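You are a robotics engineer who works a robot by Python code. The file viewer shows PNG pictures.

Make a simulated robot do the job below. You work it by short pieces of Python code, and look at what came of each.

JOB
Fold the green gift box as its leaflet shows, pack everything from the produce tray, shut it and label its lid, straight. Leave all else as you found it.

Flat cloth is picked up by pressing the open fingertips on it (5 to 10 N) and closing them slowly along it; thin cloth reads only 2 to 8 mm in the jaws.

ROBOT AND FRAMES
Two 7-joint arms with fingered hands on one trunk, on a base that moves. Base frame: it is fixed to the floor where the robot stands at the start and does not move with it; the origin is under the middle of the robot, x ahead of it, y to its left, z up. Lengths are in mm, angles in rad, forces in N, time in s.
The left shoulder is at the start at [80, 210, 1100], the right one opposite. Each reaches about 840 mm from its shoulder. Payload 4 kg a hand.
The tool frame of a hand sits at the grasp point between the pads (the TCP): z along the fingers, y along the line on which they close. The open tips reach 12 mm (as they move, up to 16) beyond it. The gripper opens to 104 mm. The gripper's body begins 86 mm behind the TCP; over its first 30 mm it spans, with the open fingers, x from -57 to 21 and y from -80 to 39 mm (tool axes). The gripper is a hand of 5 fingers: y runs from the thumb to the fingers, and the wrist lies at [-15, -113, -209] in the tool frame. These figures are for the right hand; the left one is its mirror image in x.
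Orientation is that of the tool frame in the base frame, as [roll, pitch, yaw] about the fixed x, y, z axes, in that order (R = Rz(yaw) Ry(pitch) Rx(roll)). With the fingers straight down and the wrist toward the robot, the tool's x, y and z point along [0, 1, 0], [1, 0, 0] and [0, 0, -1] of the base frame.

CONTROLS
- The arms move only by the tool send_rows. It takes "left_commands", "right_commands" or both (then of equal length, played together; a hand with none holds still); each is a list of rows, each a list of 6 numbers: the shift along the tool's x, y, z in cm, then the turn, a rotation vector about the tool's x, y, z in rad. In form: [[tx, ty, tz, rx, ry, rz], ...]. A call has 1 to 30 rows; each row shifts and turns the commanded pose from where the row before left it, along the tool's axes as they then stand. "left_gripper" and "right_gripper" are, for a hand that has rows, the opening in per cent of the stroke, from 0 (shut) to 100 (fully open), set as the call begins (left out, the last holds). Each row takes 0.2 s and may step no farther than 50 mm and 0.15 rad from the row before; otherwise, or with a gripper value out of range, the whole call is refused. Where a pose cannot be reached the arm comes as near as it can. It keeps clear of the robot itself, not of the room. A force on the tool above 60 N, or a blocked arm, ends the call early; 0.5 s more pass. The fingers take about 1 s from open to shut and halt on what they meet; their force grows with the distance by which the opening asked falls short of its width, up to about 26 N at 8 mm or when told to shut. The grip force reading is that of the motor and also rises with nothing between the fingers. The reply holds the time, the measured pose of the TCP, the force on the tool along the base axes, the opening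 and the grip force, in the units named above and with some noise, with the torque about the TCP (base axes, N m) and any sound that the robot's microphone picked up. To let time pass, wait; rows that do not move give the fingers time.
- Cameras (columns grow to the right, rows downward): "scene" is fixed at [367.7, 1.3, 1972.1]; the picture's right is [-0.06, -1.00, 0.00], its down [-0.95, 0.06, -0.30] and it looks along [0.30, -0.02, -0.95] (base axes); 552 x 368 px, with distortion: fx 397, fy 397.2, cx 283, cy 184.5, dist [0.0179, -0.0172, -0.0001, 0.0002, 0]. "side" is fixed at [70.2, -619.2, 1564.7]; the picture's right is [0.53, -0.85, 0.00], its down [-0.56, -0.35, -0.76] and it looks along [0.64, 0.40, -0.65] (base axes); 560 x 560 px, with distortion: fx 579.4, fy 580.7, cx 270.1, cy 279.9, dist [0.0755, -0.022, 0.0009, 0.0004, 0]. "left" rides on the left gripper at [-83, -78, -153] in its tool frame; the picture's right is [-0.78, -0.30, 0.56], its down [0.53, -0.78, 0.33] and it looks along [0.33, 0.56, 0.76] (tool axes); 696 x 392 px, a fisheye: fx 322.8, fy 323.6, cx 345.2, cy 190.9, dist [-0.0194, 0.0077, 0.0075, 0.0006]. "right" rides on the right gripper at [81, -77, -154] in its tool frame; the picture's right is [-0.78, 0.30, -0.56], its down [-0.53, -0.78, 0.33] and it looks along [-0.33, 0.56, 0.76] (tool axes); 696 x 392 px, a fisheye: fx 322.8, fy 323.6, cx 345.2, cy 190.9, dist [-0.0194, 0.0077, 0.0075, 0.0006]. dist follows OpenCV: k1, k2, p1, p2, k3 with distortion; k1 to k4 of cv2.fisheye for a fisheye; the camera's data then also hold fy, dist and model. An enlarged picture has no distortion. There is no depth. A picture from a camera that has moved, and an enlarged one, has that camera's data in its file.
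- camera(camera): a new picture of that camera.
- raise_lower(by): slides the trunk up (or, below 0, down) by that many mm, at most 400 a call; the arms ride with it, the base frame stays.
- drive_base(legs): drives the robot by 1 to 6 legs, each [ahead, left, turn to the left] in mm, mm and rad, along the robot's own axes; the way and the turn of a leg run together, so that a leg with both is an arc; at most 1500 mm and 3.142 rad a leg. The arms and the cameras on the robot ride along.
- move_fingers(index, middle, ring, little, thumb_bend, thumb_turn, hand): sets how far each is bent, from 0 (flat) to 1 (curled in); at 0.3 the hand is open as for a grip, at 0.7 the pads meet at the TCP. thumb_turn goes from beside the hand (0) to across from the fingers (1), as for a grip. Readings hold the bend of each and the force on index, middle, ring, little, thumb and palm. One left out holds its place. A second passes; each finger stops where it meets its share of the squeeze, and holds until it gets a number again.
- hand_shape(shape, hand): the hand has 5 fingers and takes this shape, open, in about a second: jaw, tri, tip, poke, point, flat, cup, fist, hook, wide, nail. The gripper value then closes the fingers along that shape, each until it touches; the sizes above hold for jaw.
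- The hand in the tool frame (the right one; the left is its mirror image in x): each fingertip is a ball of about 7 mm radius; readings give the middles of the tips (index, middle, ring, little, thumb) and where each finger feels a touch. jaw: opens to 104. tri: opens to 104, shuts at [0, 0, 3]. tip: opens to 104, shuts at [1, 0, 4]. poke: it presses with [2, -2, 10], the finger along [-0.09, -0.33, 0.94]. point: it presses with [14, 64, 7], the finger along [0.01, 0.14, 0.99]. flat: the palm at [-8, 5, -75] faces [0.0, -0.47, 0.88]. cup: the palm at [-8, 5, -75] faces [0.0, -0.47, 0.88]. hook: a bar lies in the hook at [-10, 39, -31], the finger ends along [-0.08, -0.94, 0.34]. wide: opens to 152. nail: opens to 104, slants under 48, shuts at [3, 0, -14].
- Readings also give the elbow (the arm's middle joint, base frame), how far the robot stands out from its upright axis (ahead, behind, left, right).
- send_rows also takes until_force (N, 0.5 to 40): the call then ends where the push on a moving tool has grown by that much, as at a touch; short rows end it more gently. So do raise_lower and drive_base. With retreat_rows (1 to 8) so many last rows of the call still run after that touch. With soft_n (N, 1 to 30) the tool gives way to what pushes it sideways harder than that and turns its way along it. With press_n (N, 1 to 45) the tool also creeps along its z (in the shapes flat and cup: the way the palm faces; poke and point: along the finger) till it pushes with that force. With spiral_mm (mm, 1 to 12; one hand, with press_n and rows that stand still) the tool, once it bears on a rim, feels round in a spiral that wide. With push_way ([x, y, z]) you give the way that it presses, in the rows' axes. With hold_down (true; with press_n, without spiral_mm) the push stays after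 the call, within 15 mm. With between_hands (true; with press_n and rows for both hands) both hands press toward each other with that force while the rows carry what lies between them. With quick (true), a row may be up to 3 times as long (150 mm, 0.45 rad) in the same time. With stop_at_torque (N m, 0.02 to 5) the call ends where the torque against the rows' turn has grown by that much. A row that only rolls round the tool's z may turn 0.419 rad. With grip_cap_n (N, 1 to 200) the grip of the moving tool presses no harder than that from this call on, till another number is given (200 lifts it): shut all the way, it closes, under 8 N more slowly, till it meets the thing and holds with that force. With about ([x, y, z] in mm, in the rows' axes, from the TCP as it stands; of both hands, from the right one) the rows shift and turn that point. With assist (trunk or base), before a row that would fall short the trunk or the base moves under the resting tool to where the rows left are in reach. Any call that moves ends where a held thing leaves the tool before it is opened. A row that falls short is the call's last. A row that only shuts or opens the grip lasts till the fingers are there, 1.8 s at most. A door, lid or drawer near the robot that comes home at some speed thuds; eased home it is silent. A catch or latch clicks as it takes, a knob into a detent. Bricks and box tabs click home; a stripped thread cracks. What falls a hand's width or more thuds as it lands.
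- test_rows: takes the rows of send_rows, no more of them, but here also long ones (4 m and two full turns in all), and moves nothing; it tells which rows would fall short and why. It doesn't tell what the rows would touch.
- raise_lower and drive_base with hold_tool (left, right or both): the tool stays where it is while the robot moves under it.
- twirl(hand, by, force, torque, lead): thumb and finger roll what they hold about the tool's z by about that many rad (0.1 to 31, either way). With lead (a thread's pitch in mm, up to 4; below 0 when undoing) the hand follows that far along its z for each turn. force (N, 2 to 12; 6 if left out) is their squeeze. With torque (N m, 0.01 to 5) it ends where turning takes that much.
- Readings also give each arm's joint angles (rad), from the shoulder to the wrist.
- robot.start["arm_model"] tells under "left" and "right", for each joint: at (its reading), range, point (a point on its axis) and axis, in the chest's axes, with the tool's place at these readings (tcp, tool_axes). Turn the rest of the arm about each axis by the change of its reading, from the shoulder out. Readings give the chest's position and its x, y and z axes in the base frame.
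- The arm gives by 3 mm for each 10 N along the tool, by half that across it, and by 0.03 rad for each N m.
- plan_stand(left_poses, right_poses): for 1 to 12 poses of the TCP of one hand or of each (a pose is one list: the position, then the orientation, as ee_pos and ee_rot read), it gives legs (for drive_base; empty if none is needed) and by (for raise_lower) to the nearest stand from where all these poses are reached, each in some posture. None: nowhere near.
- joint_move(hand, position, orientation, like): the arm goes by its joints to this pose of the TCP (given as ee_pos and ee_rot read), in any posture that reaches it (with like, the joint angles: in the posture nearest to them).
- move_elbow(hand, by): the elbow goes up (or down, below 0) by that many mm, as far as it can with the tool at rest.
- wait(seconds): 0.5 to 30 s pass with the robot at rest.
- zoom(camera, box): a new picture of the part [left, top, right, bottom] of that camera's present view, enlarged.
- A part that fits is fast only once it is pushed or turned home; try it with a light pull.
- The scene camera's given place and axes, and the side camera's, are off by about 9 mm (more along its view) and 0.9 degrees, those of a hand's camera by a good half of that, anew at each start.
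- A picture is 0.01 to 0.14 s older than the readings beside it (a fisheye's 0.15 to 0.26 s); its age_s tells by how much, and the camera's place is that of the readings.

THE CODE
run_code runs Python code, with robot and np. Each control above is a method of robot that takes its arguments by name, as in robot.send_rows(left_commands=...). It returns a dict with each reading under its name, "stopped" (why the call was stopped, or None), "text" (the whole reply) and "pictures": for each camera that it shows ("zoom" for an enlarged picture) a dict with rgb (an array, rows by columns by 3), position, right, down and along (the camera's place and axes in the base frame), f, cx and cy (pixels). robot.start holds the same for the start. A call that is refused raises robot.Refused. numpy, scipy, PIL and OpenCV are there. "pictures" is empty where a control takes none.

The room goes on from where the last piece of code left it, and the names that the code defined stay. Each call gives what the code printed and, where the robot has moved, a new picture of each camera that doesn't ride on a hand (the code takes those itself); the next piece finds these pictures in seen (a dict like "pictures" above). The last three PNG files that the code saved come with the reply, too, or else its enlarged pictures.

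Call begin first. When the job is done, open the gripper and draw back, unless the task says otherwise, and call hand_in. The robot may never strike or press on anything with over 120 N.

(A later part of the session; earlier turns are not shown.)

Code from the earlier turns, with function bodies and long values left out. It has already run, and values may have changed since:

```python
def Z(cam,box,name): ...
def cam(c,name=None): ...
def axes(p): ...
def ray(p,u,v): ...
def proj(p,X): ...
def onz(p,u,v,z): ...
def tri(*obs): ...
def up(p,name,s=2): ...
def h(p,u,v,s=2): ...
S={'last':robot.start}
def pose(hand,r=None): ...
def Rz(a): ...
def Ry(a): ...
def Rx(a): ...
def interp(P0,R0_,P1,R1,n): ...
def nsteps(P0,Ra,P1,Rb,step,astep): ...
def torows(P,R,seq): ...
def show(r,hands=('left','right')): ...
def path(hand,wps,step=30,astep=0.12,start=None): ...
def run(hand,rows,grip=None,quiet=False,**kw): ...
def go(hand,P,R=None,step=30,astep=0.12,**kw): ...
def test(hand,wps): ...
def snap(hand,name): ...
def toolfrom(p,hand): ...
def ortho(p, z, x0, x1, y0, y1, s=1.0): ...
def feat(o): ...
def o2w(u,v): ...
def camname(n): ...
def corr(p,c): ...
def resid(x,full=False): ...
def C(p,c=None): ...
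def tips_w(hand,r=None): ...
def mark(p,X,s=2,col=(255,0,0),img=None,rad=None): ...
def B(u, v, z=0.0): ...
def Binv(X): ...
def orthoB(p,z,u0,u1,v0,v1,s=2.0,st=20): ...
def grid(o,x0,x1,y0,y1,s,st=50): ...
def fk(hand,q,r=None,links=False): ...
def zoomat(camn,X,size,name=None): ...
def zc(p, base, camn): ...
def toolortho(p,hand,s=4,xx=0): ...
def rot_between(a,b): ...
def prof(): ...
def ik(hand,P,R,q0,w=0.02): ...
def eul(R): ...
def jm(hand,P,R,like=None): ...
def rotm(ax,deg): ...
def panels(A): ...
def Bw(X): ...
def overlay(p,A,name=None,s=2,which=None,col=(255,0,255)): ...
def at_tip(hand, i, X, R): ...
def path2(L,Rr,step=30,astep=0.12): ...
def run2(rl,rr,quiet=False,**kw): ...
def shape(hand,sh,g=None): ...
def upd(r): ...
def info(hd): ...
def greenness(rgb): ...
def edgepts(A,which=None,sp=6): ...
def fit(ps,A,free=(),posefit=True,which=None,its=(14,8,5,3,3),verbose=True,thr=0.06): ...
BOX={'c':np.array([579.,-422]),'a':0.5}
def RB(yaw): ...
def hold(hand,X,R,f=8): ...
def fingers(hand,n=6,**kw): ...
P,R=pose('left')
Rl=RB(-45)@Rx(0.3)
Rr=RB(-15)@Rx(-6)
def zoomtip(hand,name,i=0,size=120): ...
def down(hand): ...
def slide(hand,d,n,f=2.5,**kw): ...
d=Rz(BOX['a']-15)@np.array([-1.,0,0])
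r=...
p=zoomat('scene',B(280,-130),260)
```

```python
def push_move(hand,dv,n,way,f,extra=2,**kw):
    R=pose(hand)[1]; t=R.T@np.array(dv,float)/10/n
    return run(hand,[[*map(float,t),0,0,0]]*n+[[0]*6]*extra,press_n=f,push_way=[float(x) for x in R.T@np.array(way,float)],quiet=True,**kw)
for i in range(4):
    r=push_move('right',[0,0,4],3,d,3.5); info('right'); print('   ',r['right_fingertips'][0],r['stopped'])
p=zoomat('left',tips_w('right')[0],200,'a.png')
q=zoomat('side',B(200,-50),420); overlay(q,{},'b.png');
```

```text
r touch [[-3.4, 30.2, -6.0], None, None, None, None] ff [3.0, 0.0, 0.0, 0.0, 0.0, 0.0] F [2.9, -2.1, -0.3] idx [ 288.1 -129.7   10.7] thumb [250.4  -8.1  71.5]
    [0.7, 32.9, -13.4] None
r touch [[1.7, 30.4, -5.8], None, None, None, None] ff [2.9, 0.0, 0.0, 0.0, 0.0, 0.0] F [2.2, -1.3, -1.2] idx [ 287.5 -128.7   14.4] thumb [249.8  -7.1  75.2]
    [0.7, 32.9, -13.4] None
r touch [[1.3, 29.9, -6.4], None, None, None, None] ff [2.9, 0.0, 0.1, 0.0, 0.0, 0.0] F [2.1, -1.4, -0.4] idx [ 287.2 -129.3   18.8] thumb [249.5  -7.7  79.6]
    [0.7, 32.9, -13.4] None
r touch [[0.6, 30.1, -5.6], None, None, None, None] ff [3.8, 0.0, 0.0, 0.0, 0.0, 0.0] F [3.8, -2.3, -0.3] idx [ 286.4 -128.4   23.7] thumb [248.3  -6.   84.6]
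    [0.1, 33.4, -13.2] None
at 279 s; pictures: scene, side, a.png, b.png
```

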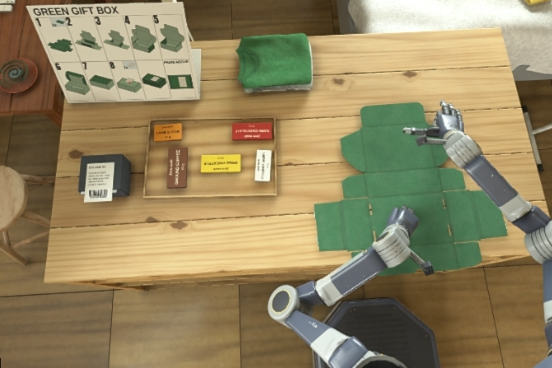

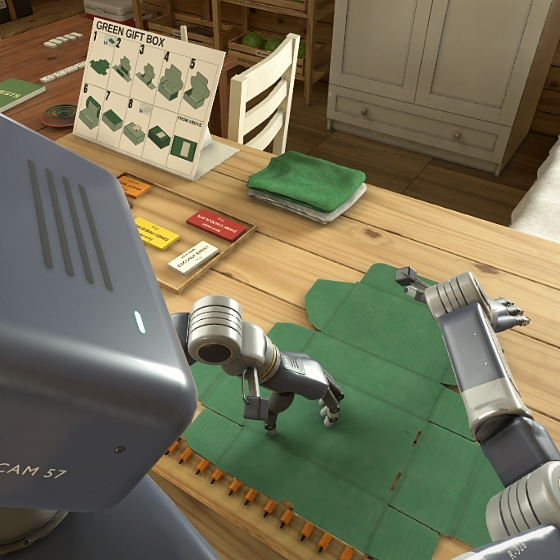

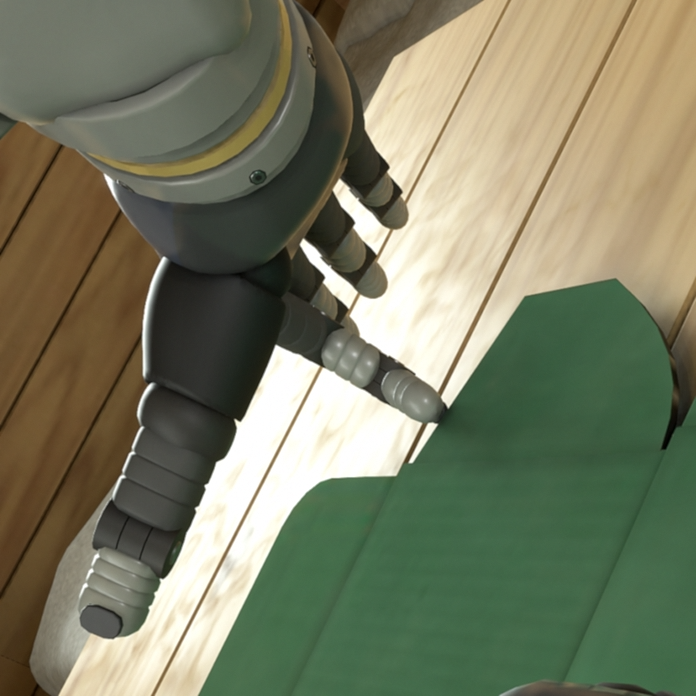

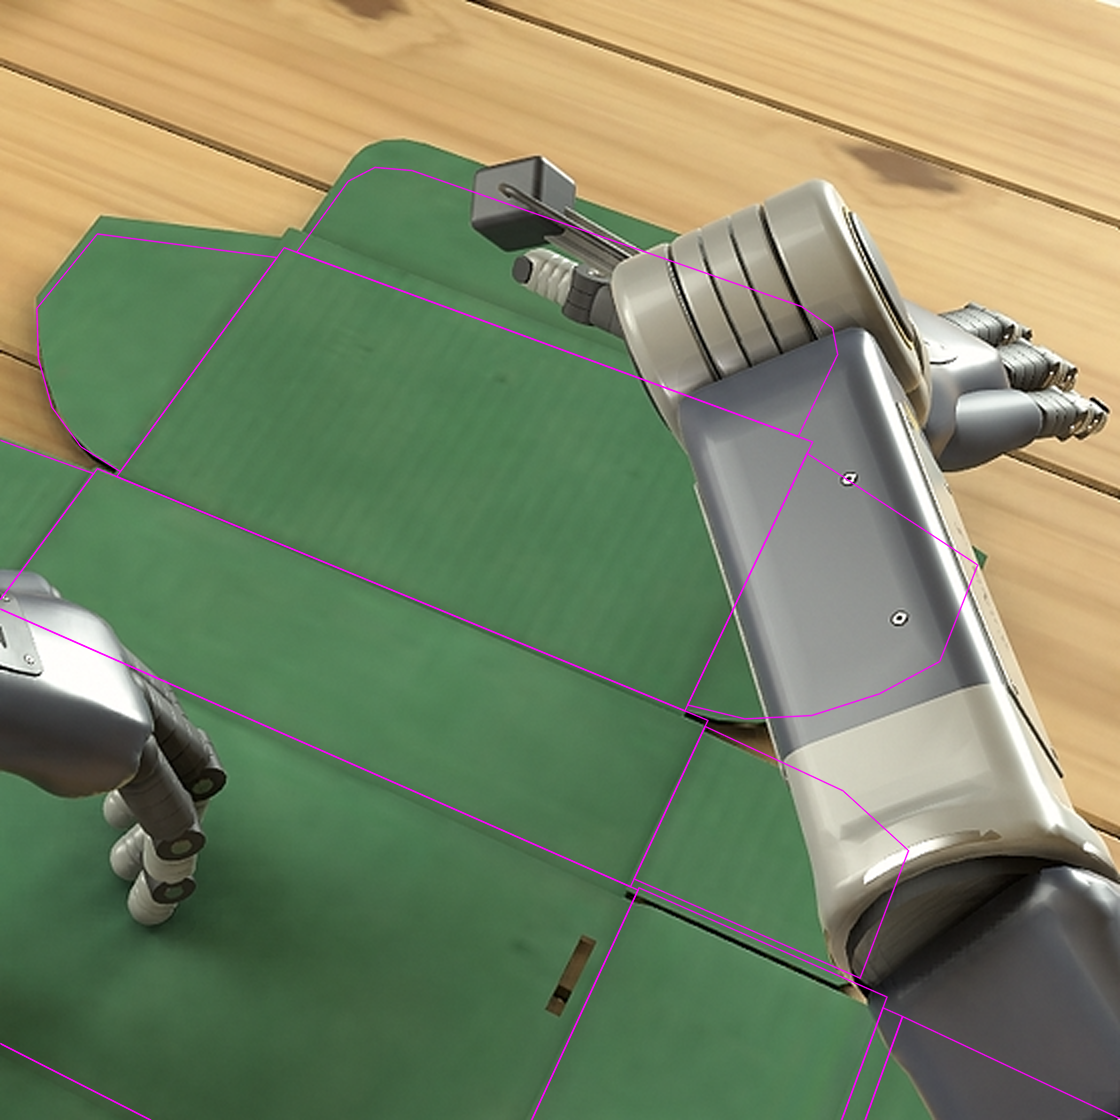

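```python
r=push_move('right',[0,0,16],8,d,3.2); info('right')
r=fingers('right',middle=0.35); info('right')
r=fingers('right',middle=0.5); info('right')
p=zoomat('left',tips_w('right')[0],200,'a.png')
r=fingers('right',n=2,middle=0.6); info('right')
p=zoomat('left',tips_w('right')[0],200,'b.png')
```

```text
r touch None ff [0.0, 0.1, 0.0, 0.1, 0.0, 0.0] F [0.2, -0.6, 0.9] idx [ 282.8 -126.    40.5] thumb [248.5  -5.8 100.8]
1 [[2.0, 28.6, -14.4], [-12.3, 54.1, 4.2], [-32.8, 97.3, -24.0], [-54.4, 76.5, -37.2], [108.7, -28.6, -80.2]] [0.63, 0.34, 0.0, 0.0, 0.34, 0.02]
r touch None ff [0.1, 0.0, 0.1, 0.1, 0.0, 0.0] F [0.1, 0.4, -0.4] idx [ 282.8 -125.2   40.7] thumb [248.7  -6.  100.9]
0 [[2.0, 28.6, -14.4], [-11.8, 34.5, 4.0], [-32.8, 97.3, -24.0], [-54.4, 76.5, -37.2], [108.7, -28.6, -80.2]] [0.63, 0.49, 0.0, 0.0, 0.34, 0.02]
r touch None ff [0.0, 0.0, 0.0, 0.1, 0.1, 0.0] F [0.5, 0.0, 0.0] idx [ 282.8 -125.2   40.6] thumb [248.7  -6.  100.8]
0 [[2.0, 28.6, -14.4], [-10.6, 21.0, 4.5], [-32.8, 97.3, -24.0], [-54.4, 76.5, -37.2], [108.7, -28.6, -80.2]] [0.64, 0.59, 0.0, 0.0, 0.34, 0.02]
r touch None ff [0.0, 0.0, 0.0, 0.1, 0.0, 0.0] F [0.8, -0.4, -0.8] idx [ 282.8 -125.2   40.7] thumb [248.7  -6.  100.9]
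at 287 s; pictures: scene, side, a.png, b.png
```

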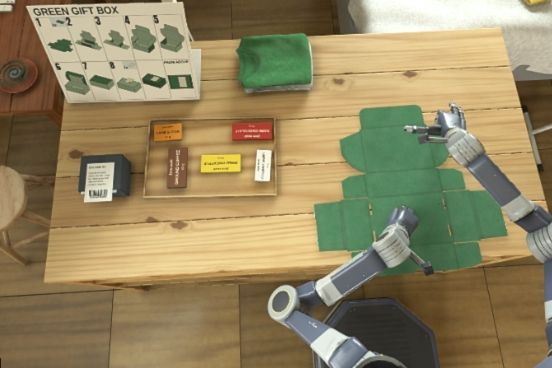

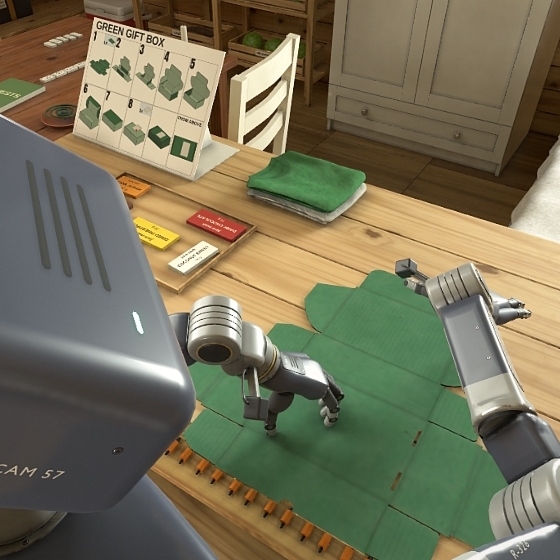

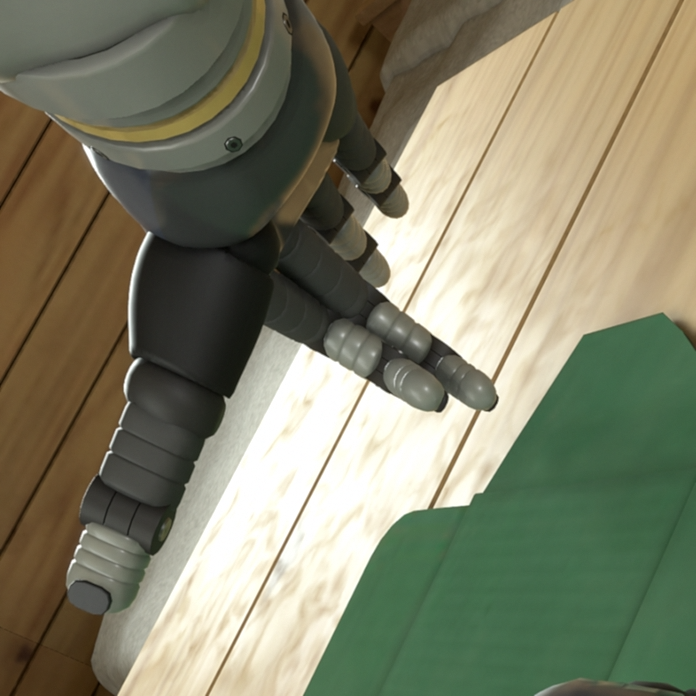

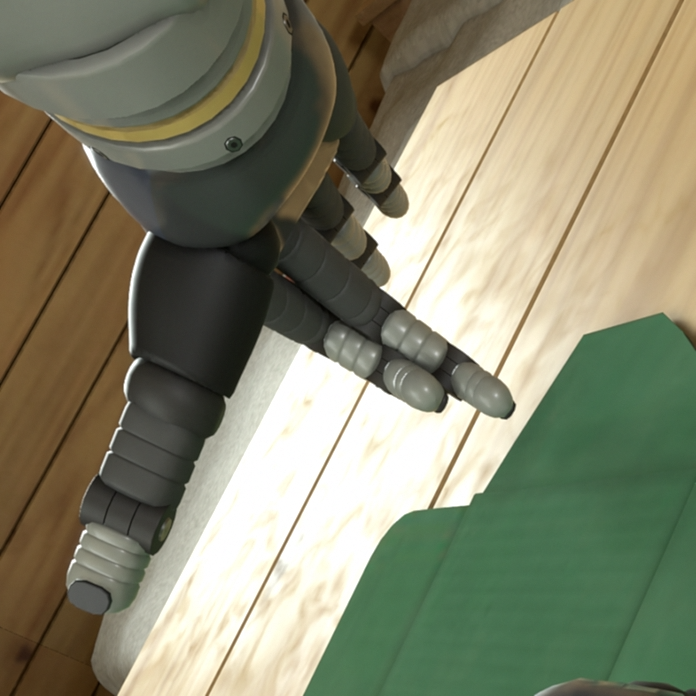

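```python
fingers('right',middle=0.0)
r=run('left',[[0]*6]*5,press_n=15,hold_down=True,push_way=down('left'),quiet=True); info('left')
p=zoomat('scene',B(100,0),760); q=zoomat('side',B(60,0),700); fit([p,q],{})
go('right',at_tip('right',0,B(303,-130,20),Rr),Rr)
r=go('right',at_tip('right',0,B(303,-130,0),Rr),Rr,step=1,until_force=2); info('right')
slide('right',d*0,2,f=2); info('right')
for i in range(8):
    r=slide('right',d*3,2,f=2); info('right'); print('   ',r['right_fingertips'][0],r['stopped'])
    if r['right_fingertips'][0][1]>33.5: break
```

```text
1 [[0.4, 28.9, -13.7], [-11.0, 106.1, -20.1], [-32.8, 97.3, -24.0], [-54.4, 76.5, -37.2], [108.7, -28.6, -80.2]] [0.62, 0.0, 0.0, 0.0, 0.34, 0.02]
l touch [[-10.1, 45.5, 11.2], [9.8, 42.2, 10.5], None, None, [-3.3, -50.7, 10.1]] ff [5.8, 3.8, 0.1, 0.1, 5.2, 0.0] F [-1.5, 0.8, 14.8] idx [-12.8  11.6  10. ] thumb [-70.1  76.2  10.9]
box [ 576.1 -421.3] 0.58 {} n [272, 158] med 0.25
r pos [851.5, -541.7, 824.3] rot [3.036, 0.002, 1.333] F [0.3, 0.1, 0.6] w 123.4 ff [0.0, 0.1, 0.0, 0.0, 0.0, 0.0]
r pos [854.4, -542.3, 810.7] rot [3.034, 0.002, 1.333] F [0.1, -0.8, 1.8] w 123.1 ff [1.9, 0.0, 0.0, 0.1, 0.0, 0.1]
STOPPED: stopped in row 16 (right hand): the force on the tool changed by as much as was asked; the commanded pose now lies on the row's line, as far along as the tool got
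r touch [[5.3, 24.8, -6.7], None, None, None, None] ff [1.9, 0.0, 0.0, 0.1, 0.0, 0.1] F [0.1, -0.8, 1.8] idx [ 303.6 -130.1    7.4] thumb [267.8  -9.2  67.1]
r touch [[4.7, 26.7, -7.6], None, None, None, None] ff [2.5, 0.0, 0.0, 0.0, 0.0, 0.1] F [0.2, 0.0, 2.4] idx [ 303.7 -129.7    7.3] thumb [267.9  -8.8  67. ]
r touch [[4.9, 25.5, -7.5], None, None, None, None] ff [1.7, 0.0, 0.0, 0.0, 0.0, 0.0] F [1.2, -0.8, 1.5] idx [ 300.8 -128.5    8.2] thumb [263.3  -7.5  67.5]
    [0.8, 30.6, -13.9] None
r touch [[5.3, 25.3, -7.1], None, None, None, None] ff [2.6, 0.1, 0.0, 0.1, 0.0, 0.0] F [0.6, -1.3, 2.8] idx [ 297.1 -127.     7.5] thumb [261.3  -6.5  66.5]
    [0.8, 28.8, -14.3] None
r touch [[2.3, 25.8, -7.9], None, None, None, None] ff [2.1, 0.1, 0.1, 0.0, 0.0, 0.0] F [0.8, -0.8, 2.5] idx [ 295.  -127.3    9.1] thumb [258.3  -6.5  68.3]
    [0.7, 29.9, -14.1] None
r touch [[0.6, 28.2, -8.7], None, None, None, None] ff [3.9, 0.1, 0.0, 0.0, 0.0, 0.1] F [2.9, -0.1, 2.7] idx [ 293.7 -125.6    7.5] thumb [256.6  -4.9  66.5]
    [1.0, 30.1, -14.2] None
r touch [[-1.2, 29.9, -8.0], None, None, None, None] ff [5.4, 0.1, 0.0, 0.0, 0.0, 0.0] F [4.0, 0.5, 3.3] idx [ 293.8 -126.7    8.7] thumb [253.3  -5.4  68.2]
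    [0.9, 33.2, -13.5] None
r touch [[-1.1, 32.2, -6.8], None, None, None, None] ff [7.5, 0.1, 0.1, 0.0, 0.0, 0.0] F [6.9, -0.7, 2.0] idx [ 294.1 -126.6    9.5] thumb [251.7  -5.2  68.9]
    [1.4, 35.1, -13.2] None
at 302 s; pictures: scene, side, 313_zoom.png, 315_zoom.png
```

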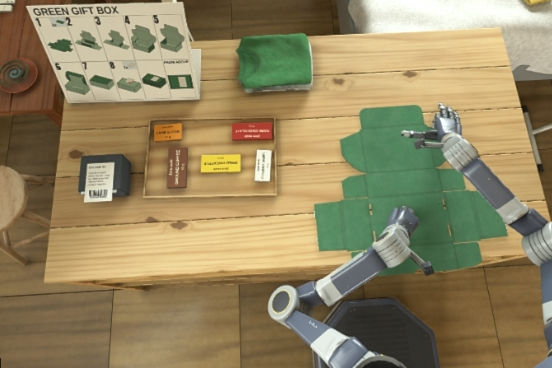

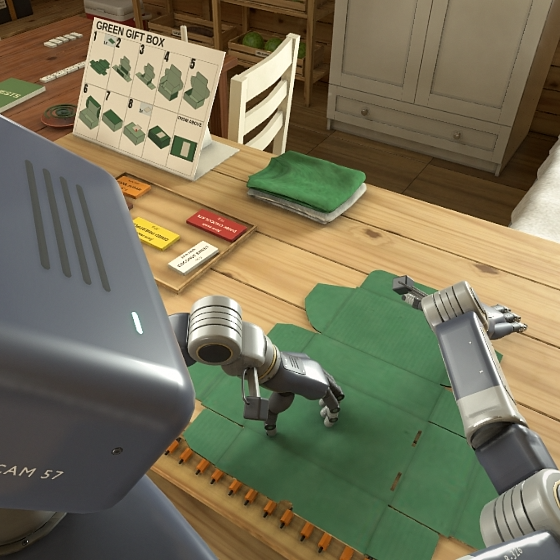

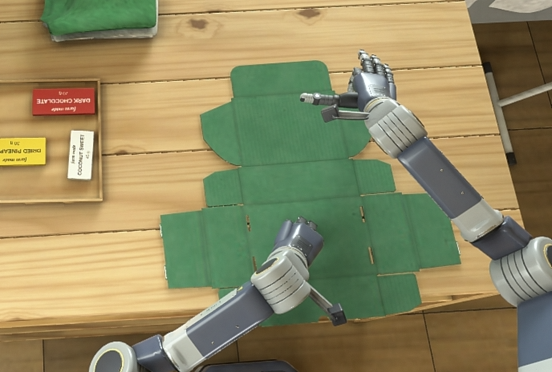

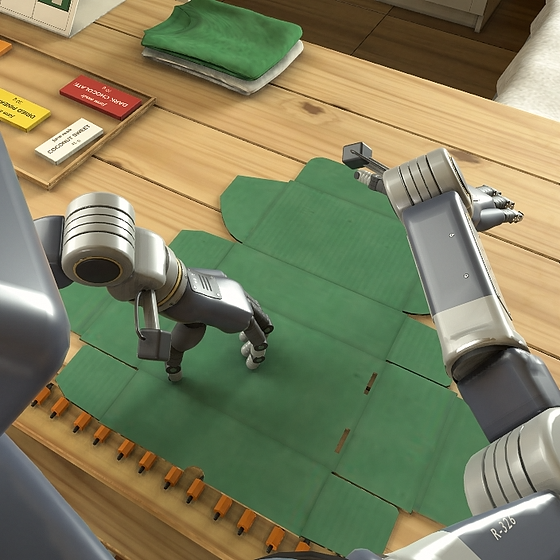

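```python
def rel(hand,dv,n,extra=0,**kw):
    R=pose(hand)[1]; t=R.T@np.array(dv,float)/10/n
    return run(hand,[[*map(float,t),0,0,0]]*n+[[0]*6]*extra,quiet=True,**kw)
rel('right',[0,0,10],4); info('right')
rel('right',np.array([0,0,11])+d*1,4); info('right')
p=zoomat('left',tips_w('right')[0],200,'a.png')
if S['last']['right_finger forces'][0]>1:
    r=fingers('right',n=3,middle=0.52); info('right')
    p=zoomat('left',tips_w('right')[0],200,'b.png')
```

```text
r touch [[-2.7, 31.9, -5.6], None, None, None, None] ff [5.8, 0.0, 0.0, 0.0, 0.0, 0.1] F [5.5, -1.6, 0.3] idx [ 292.  -128.7   16.7] thumb [250.8  -5.5  76.5]
r touch [[-3.2, 31.5, -6.4], None, None, None, None] ff [5.3, 0.1, 0.0, 0.0, 0.0, 0.0] F [4.7, -2.4, -0.4] idx [ 291.3 -127.8   28.6] thumb [249.8  -4.7  88.4]
1 [[0.2, 35.5, -12.6], [-12.6, 31.9, 4.8], [-32.8, 97.3, -24.0], [-54.4, 76.5, -37.2], [108.7, -28.6, -80.2]] [0.56, 0.51, 0.0, 0.0, 0.34, 0.02]
r touch [[0.1, 32.2, -6.1], None, None, None, None] ff [5.8, 0.2, 0.0, 0.1, 0.0, 0.0] F [5.5, -2.2, -0.1] idx [ 291.8 -129.6   27.5] thumb [250.   -6.9  87.8]
at 307 s; pictures: scene, side, a.png, b.png
```

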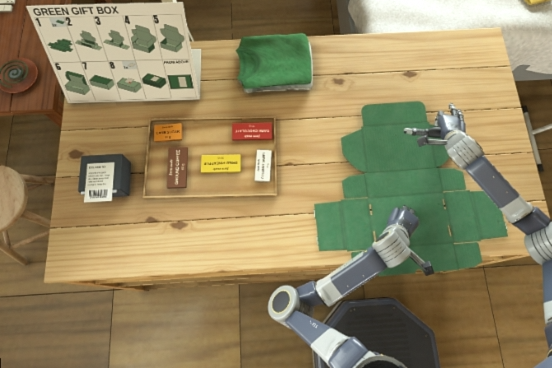

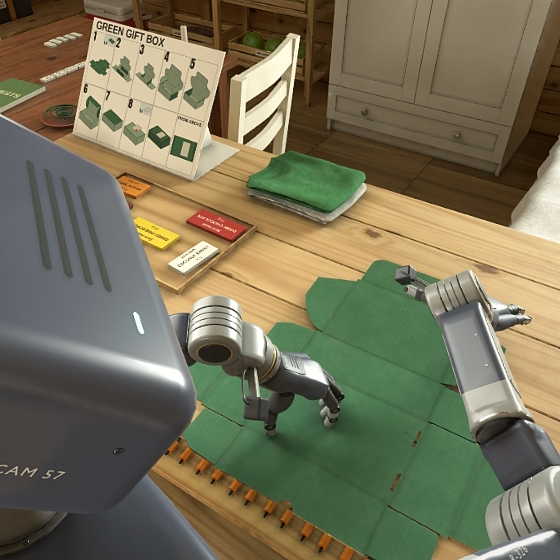

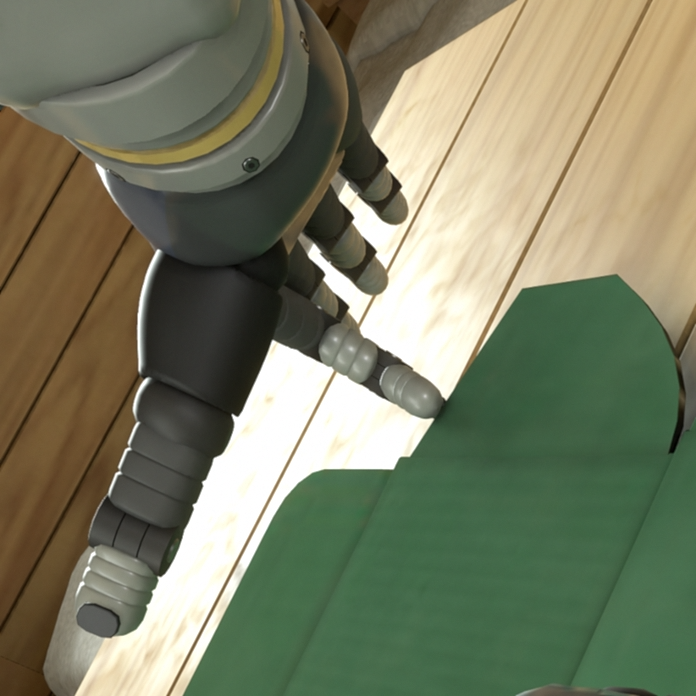

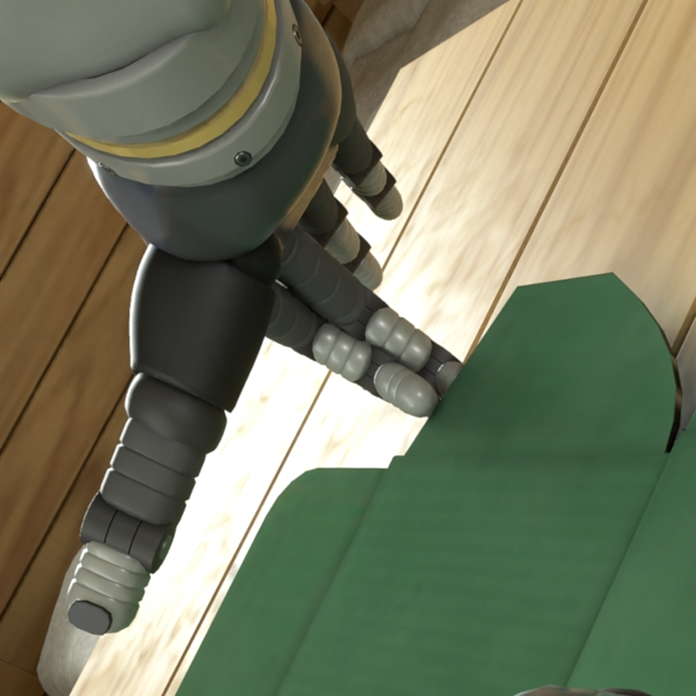

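```python
r=fingers('right',n=2,middle=0.58); info('right')
r=fingers('right',n=2,index=0.33); info('right')
p=zoomat('left',tips_w('right')[1],200,'a.png')
```

```text
0 [[2.0, 32.7, -12.5], [-11.0, 25.2, 3.2], [-32.8, 97.3, -24.0], [-54.4, 76.5, -37.2], [108.7, -28.6, -80.2]] [0.58, 0.56, 0.0, 0.0, 0.34, 0.02]
r touch [[0.4, 31.0, -7.5], [-11.2, 27.8, -5.6], None, None, None] ff [5.6, 3.9, 0.0, 0.0, 0.1, 0.0] F [7.6, -2.9, 0.0] idx [ 290.9 -128.1   28.3] thumb [251.4  -7.7  88.9]
1 [[4.3, 56.1, 1.9], [-9.9, 19.6, 2.9], [-32.8, 97.3, -24.0], [-54.4, 76.5, -37.2], [108.7, -28.6, -80.2]] [0.34, 0.6, 0.0, 0.0, 0.34, 0.02]
r touch [None, [-9.7, 29.9, -9.4], None, None, None] ff [0.0, 4.4, 0.1, 0.0, 0.1, 0.0] F [2.5, -2.7, -0.4] idx [ 314.  -130.8   16.6] thumb [249.7  -6.6  89.1]
at 312 s; pictures: scene, side, a.png
```

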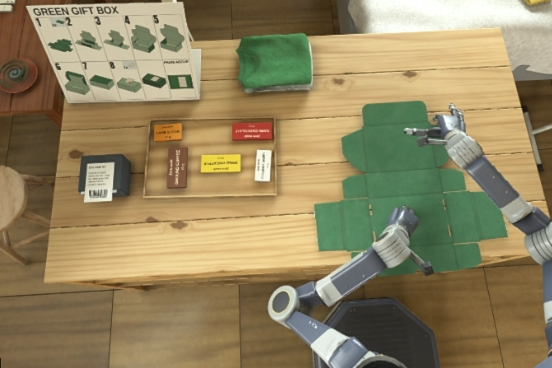

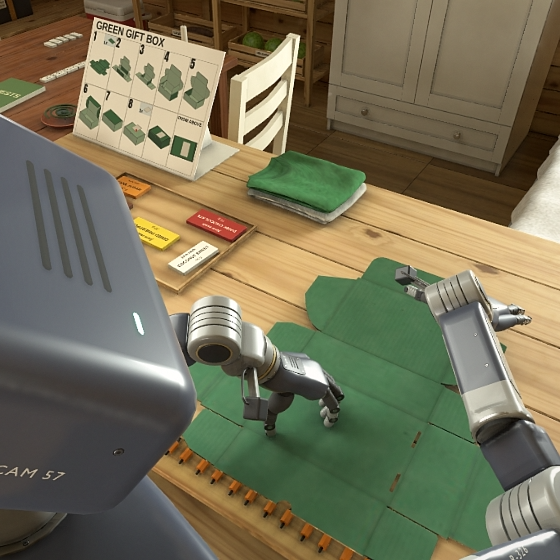

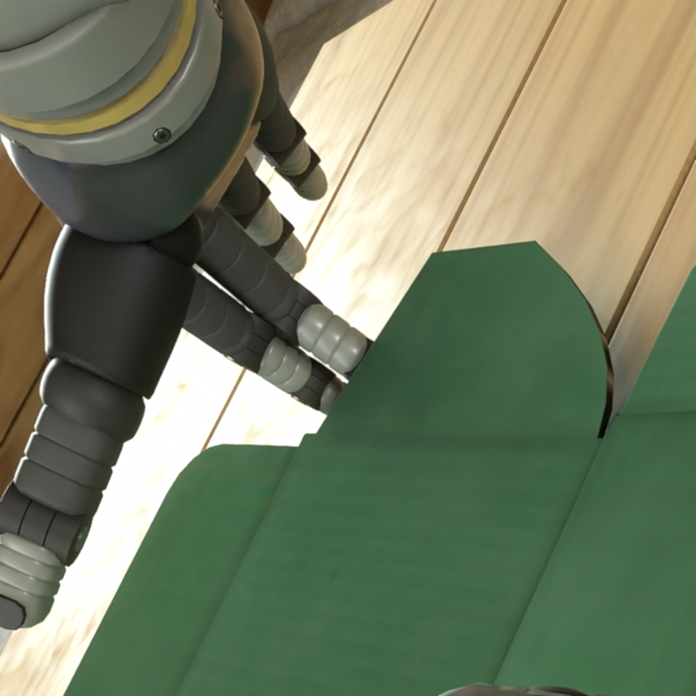

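```python
def touchB(hand,i):
    t=S['last'][hand+'_touch']
    if not t or t[i] is None: return None
    P,R=pose(hand); return Binv(P+R@np.array(t[i]))
def arcpath(hand,ptool,hinge,axis,deg,n,rotfrac=0.,dr=0.,shift=(0,0,0)):
    # carry tool point ptool round the hinge (box frame)
    P,R=pose(hand); X=P+R@np.array(ptool,float); Hh=Bw(hinge)[0]; ax=Rz(BOX['a'])@np.array(axis,float)
    rad=X-Hh; al=ax*(rad@ax); rad=rad-al; L=np.linalg.norm(rad); seq=[]
    for i in range(1,n+1):
        f=i/n; Xi=Hh+al+rotm(ax,deg*f)@rad*(L+dr*f)/L+Rz(BOX['a'])@np.array(shift,float)*f; Ri=rotm(ax,deg*f*rotfrac)@R
        seq.append((Xi-Ri@np.array(ptool,float),Ri))
    return torows(P,R,seq)
print(touchB('right',1))
HB=(76.5,0,1.5)
for k in range(3):
    r=run('right',arcpath('right',[-9.7,29.9,-9.4],HB,(0,-1,0),9,6,dr=-0.3),quiet=True); info('right'); print(touchB('right',1),r['right_fingertips'][1])
def look(A,free,posefit=True,names=('a.png','b.png'),size=700,center=(60,0,60),**kw):
    global p,q
    p=zoomat('scene',B(*center),size); q=zoomat('side',B(*center),size)
    if free or posefit: A=fit([p,q],A,free,posefit,**kw)
    overlay(p,A,names[0]); overlay(q,A,names[1]); return A
A=look(dict(Bk=25,lid=12),('Bk','lid','tuck'))
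```

```text
[ 284.1 -137.7   25.1]
r touch [None, [-9.1, 30.1, -9.9], None, None, None] ff [0.0, 4.2, 0.0, 0.1, 0.0, 0.0] F [4.3, -1.6, -0.4] idx [ 309.1 -130.2   46.1] thumb [243.5  -5.8 118.7]
[ 278.2 -136.3   55.2] [-9.9, 19.6, 2.9]
r touch [None, [-9.0, 30.5, -9.6], None, None, None] ff [0.0, 3.5, 0.0, 0.1, 0.1, 0.0] F [4.1, -2.0, 1.3] idx [ 297.3 -132.    79.1] thumb [231.7  -7.6 151.7]
[ 266.8 -138.1   88. ] [-9.9, 19.6, 2.9]
r touch [None, [-7.9, 29.4, -10.7], None, None, None] ff [0.0, 3.0, 0.1, 0.0, 0.0, 0.0] F [2.1, -1.2, -0.9] idx [ 281.7 -131.4  106.4] thumb [216.1  -7.  179. ]
[ 250.4 -136.1  116.3] [-9.9, 19.6, 2.9]
box [ 574.1 -421.3] 0.17 {'Bk': 22.4, 'lid': 16.1, 'tuck': -2.0} n [290, 199] med 0.25
at 316 s; pictures: scene, side, a.png, b.png
```

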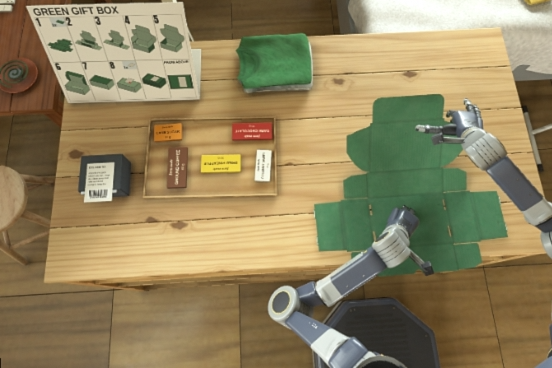

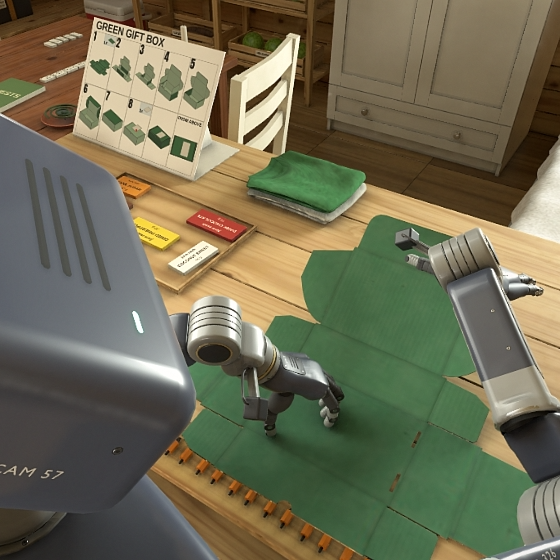

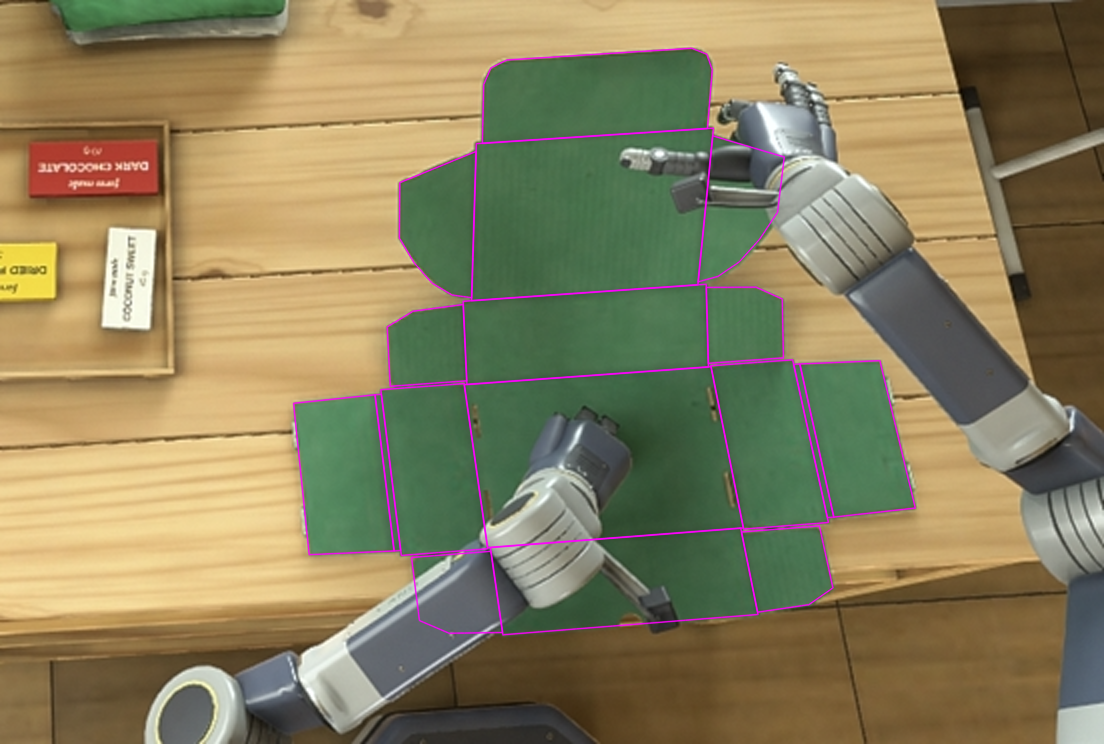

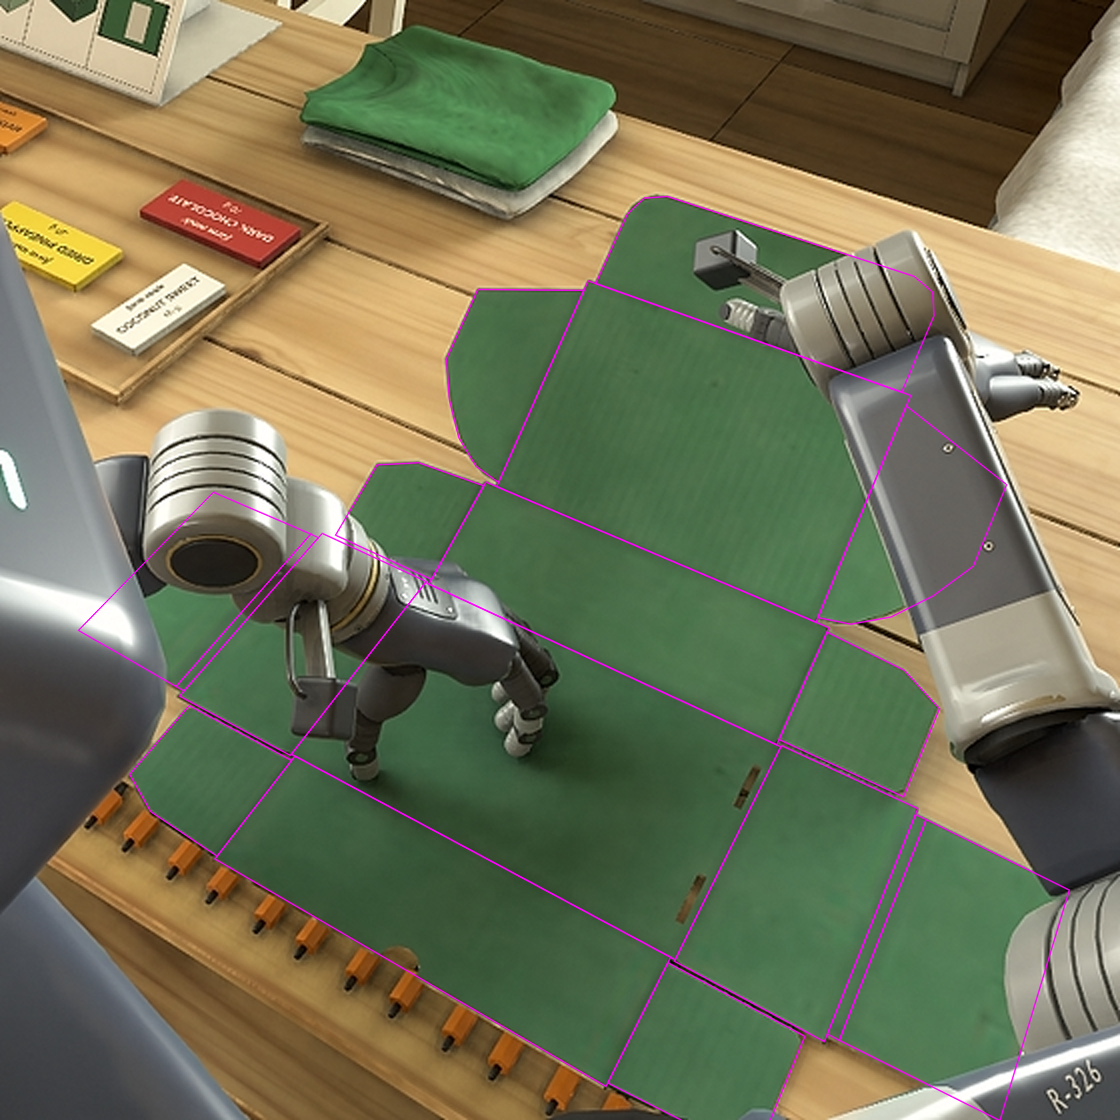

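```python
for k in range(4):
    r=run('right',arcpath('right',[-9.7,29.9,-9.4],HB,(0,-1,0),9,6,dr=1.5 if k<2 else 0,rotfrac=0.15*0),quiet=True); info('right'); print(touchB('right',1),r['right_fingertips'][1])
A=look(dict(Bk=60,lid=12),('Bk','lid','tuck'))
```

```text
r touch [None, [-9.7, 13.9, -1.2], None, None, None] ff [0.0, 1.8, 0.0, 0.1, 0.0, 0.1] F [0.7, -1.6, -1.1] idx [ 264.8 -128.2  134.1] thumb [198.   -4.5 206.9]
[ 219.1 -131.6  132.9] [-9.8, 18.0, 2.7]
r touch [None, [-9.9, 13.1, -0.6], None, None, None] ff [0.0, 1.7, 0.0, 0.0, 0.0, 0.1] F [1.0, 0.1, -1.6] idx [ 242.1 -127.4  159. ] thumb [175.3  -3.6 231.6]
[ 195.6 -130.8  157.1] [-9.8, 18.0, 2.7]
r touch [None, [-10.1, 12.8, 0.4], None, None, None] ff [0.0, 1.6, 0.0, 0.0, 0.0, 0.1] F [2.3, -1.8, -0.5] idx [ 215.3 -128.1  177.1] thumb [148.5  -4.4 249.9]
[ 168.6 -131.6  174.2] [-9.8, 18.0, 2.7]
r touch [None, [-10.1, 12.8, 0.5], None, None, None] ff [0.0, 1.4, 0.0, 0.0, 0.0, 0.0] F [1.5, 1.0, -1.0] idx [ 185.  -127.2  192.1] thumb [118.3  -3.3 264.7]
[ 138.3 -130.7  189.1] [-8.4, 18.2, 2.6]
box [ 574.3 -421.2] 0.17 {'Bk': 64.2, 'lid': 12.1, 'tuck': 1.6} n [270, 211] med 0.28
at 323 s; pictures: scene, side, a.png, b.png
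```

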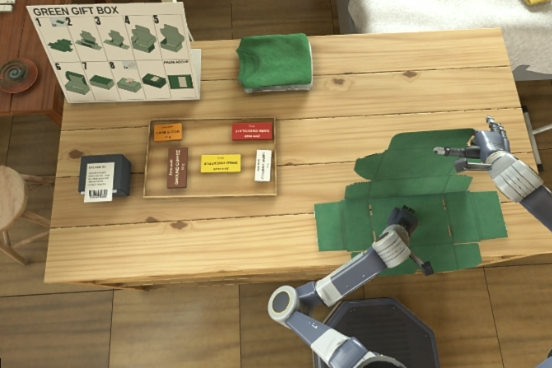

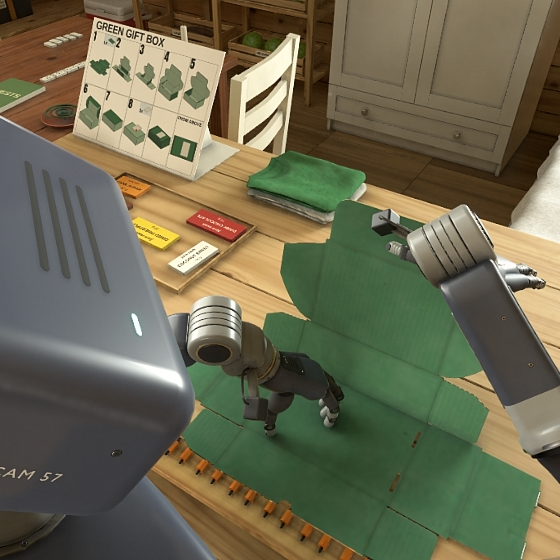

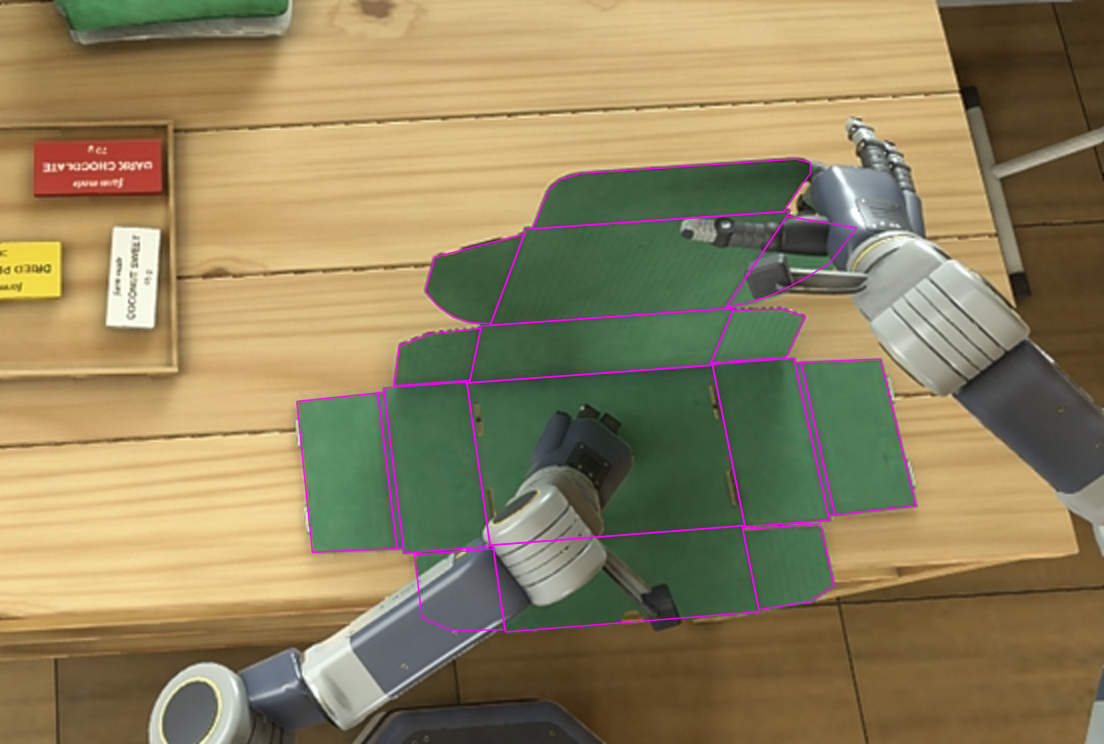

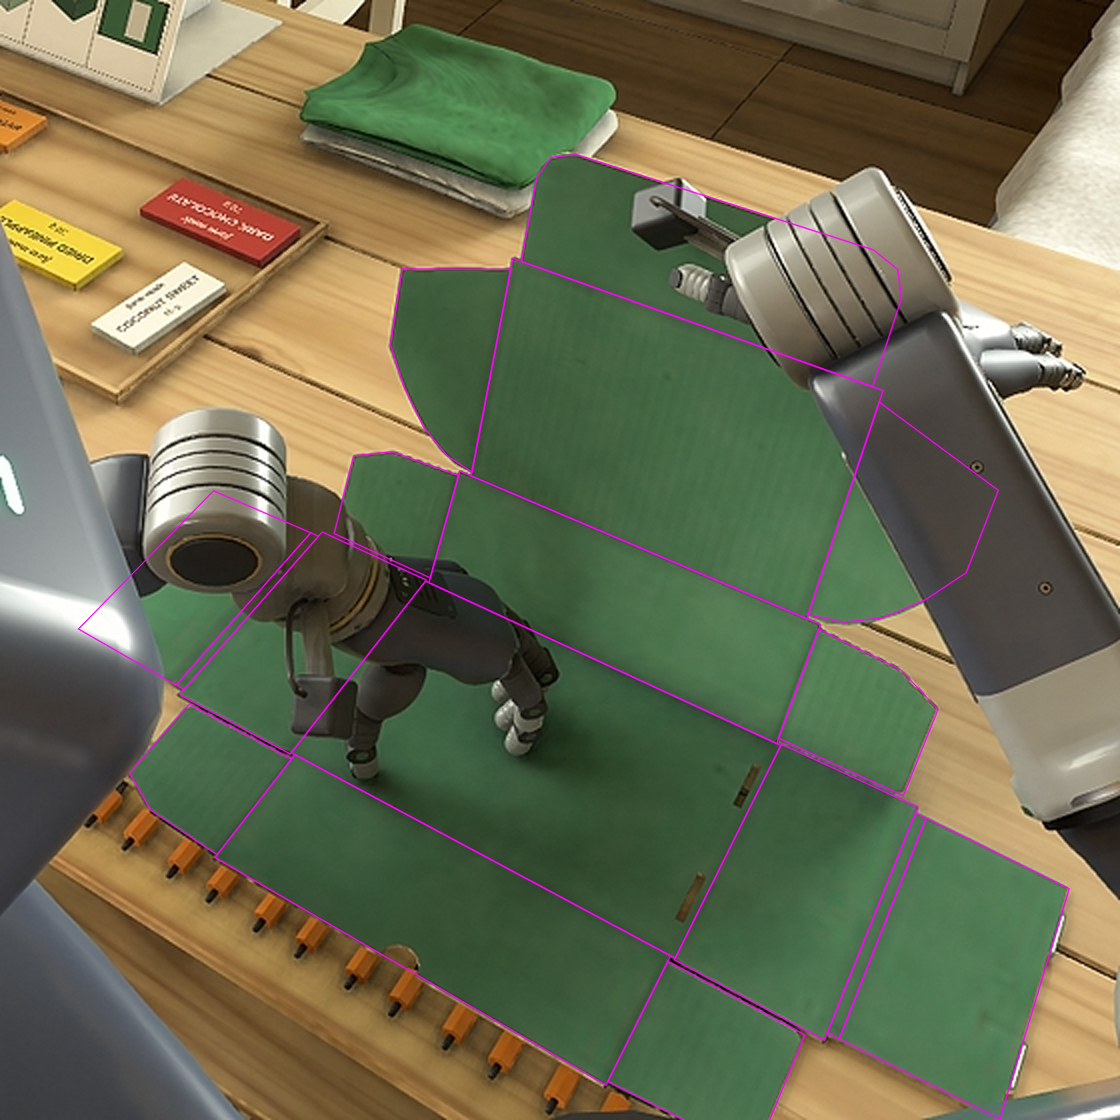

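```python
tipM=np.array(S['last']['right_fingertips'][1])
X=Binv(tips_w('right')[1]); print(X)
def polar(h,r,ang,v): # point at radius r, angle ang about the back hinge
    return B(76.5+r*np.cos(np.radians(ang)),v,1.5+r*np.sin(np.radians(ang)))
a0=np.degrees(np.arctan2(X[2]-1.5,X[0]-76.5)); r0=np.hypot(X[2]-1.5,X[0]-76.5); print(a0,r0)
wps=[]
for f in np.linspace(0,1,5)[1:]:
    R=RB(-15+40*f)@Rx(-6-6*f); wps.append((polar(0,r0-8*f,a0+20*f,X[1]-10*f)-R@tipM,R))
r=run('right',path('right',wps,step=5,astep=0.04)); info('right')
A=look(dict(Bk=84,lid=12),('Bk','lid','tuck'))
```

```text
[ 144.  -130.4  187.6]
70.05160568831381 197.94448352442612
r pos [630.6, -562.1, 1010.4] rot [2.93, -0.003, 2.012] F [1.4, 0.4, 0.2] w 143.3 ff [0.1, 1.1, 0.1, 0.0, 0.0, 0.0]
r touch [None, [-7.2, 13.6, 2.4], None, None, None] ff [0.1, 1.1, 0.1, 0.0, 0.0, 0.0] F [1.4, 0.4, 0.2] idx [ 105.3 -113.1  200.3] thumb [-30.7 -61.9 263.1]
box [ 574.3 -421.4] 0.13 {'Bk': 86.2, 'lid': 9.8, 'tuck': 0.8} n [253, 248] med 0.32
at 327 s; pictures: scene, side, a.png, b.png
```

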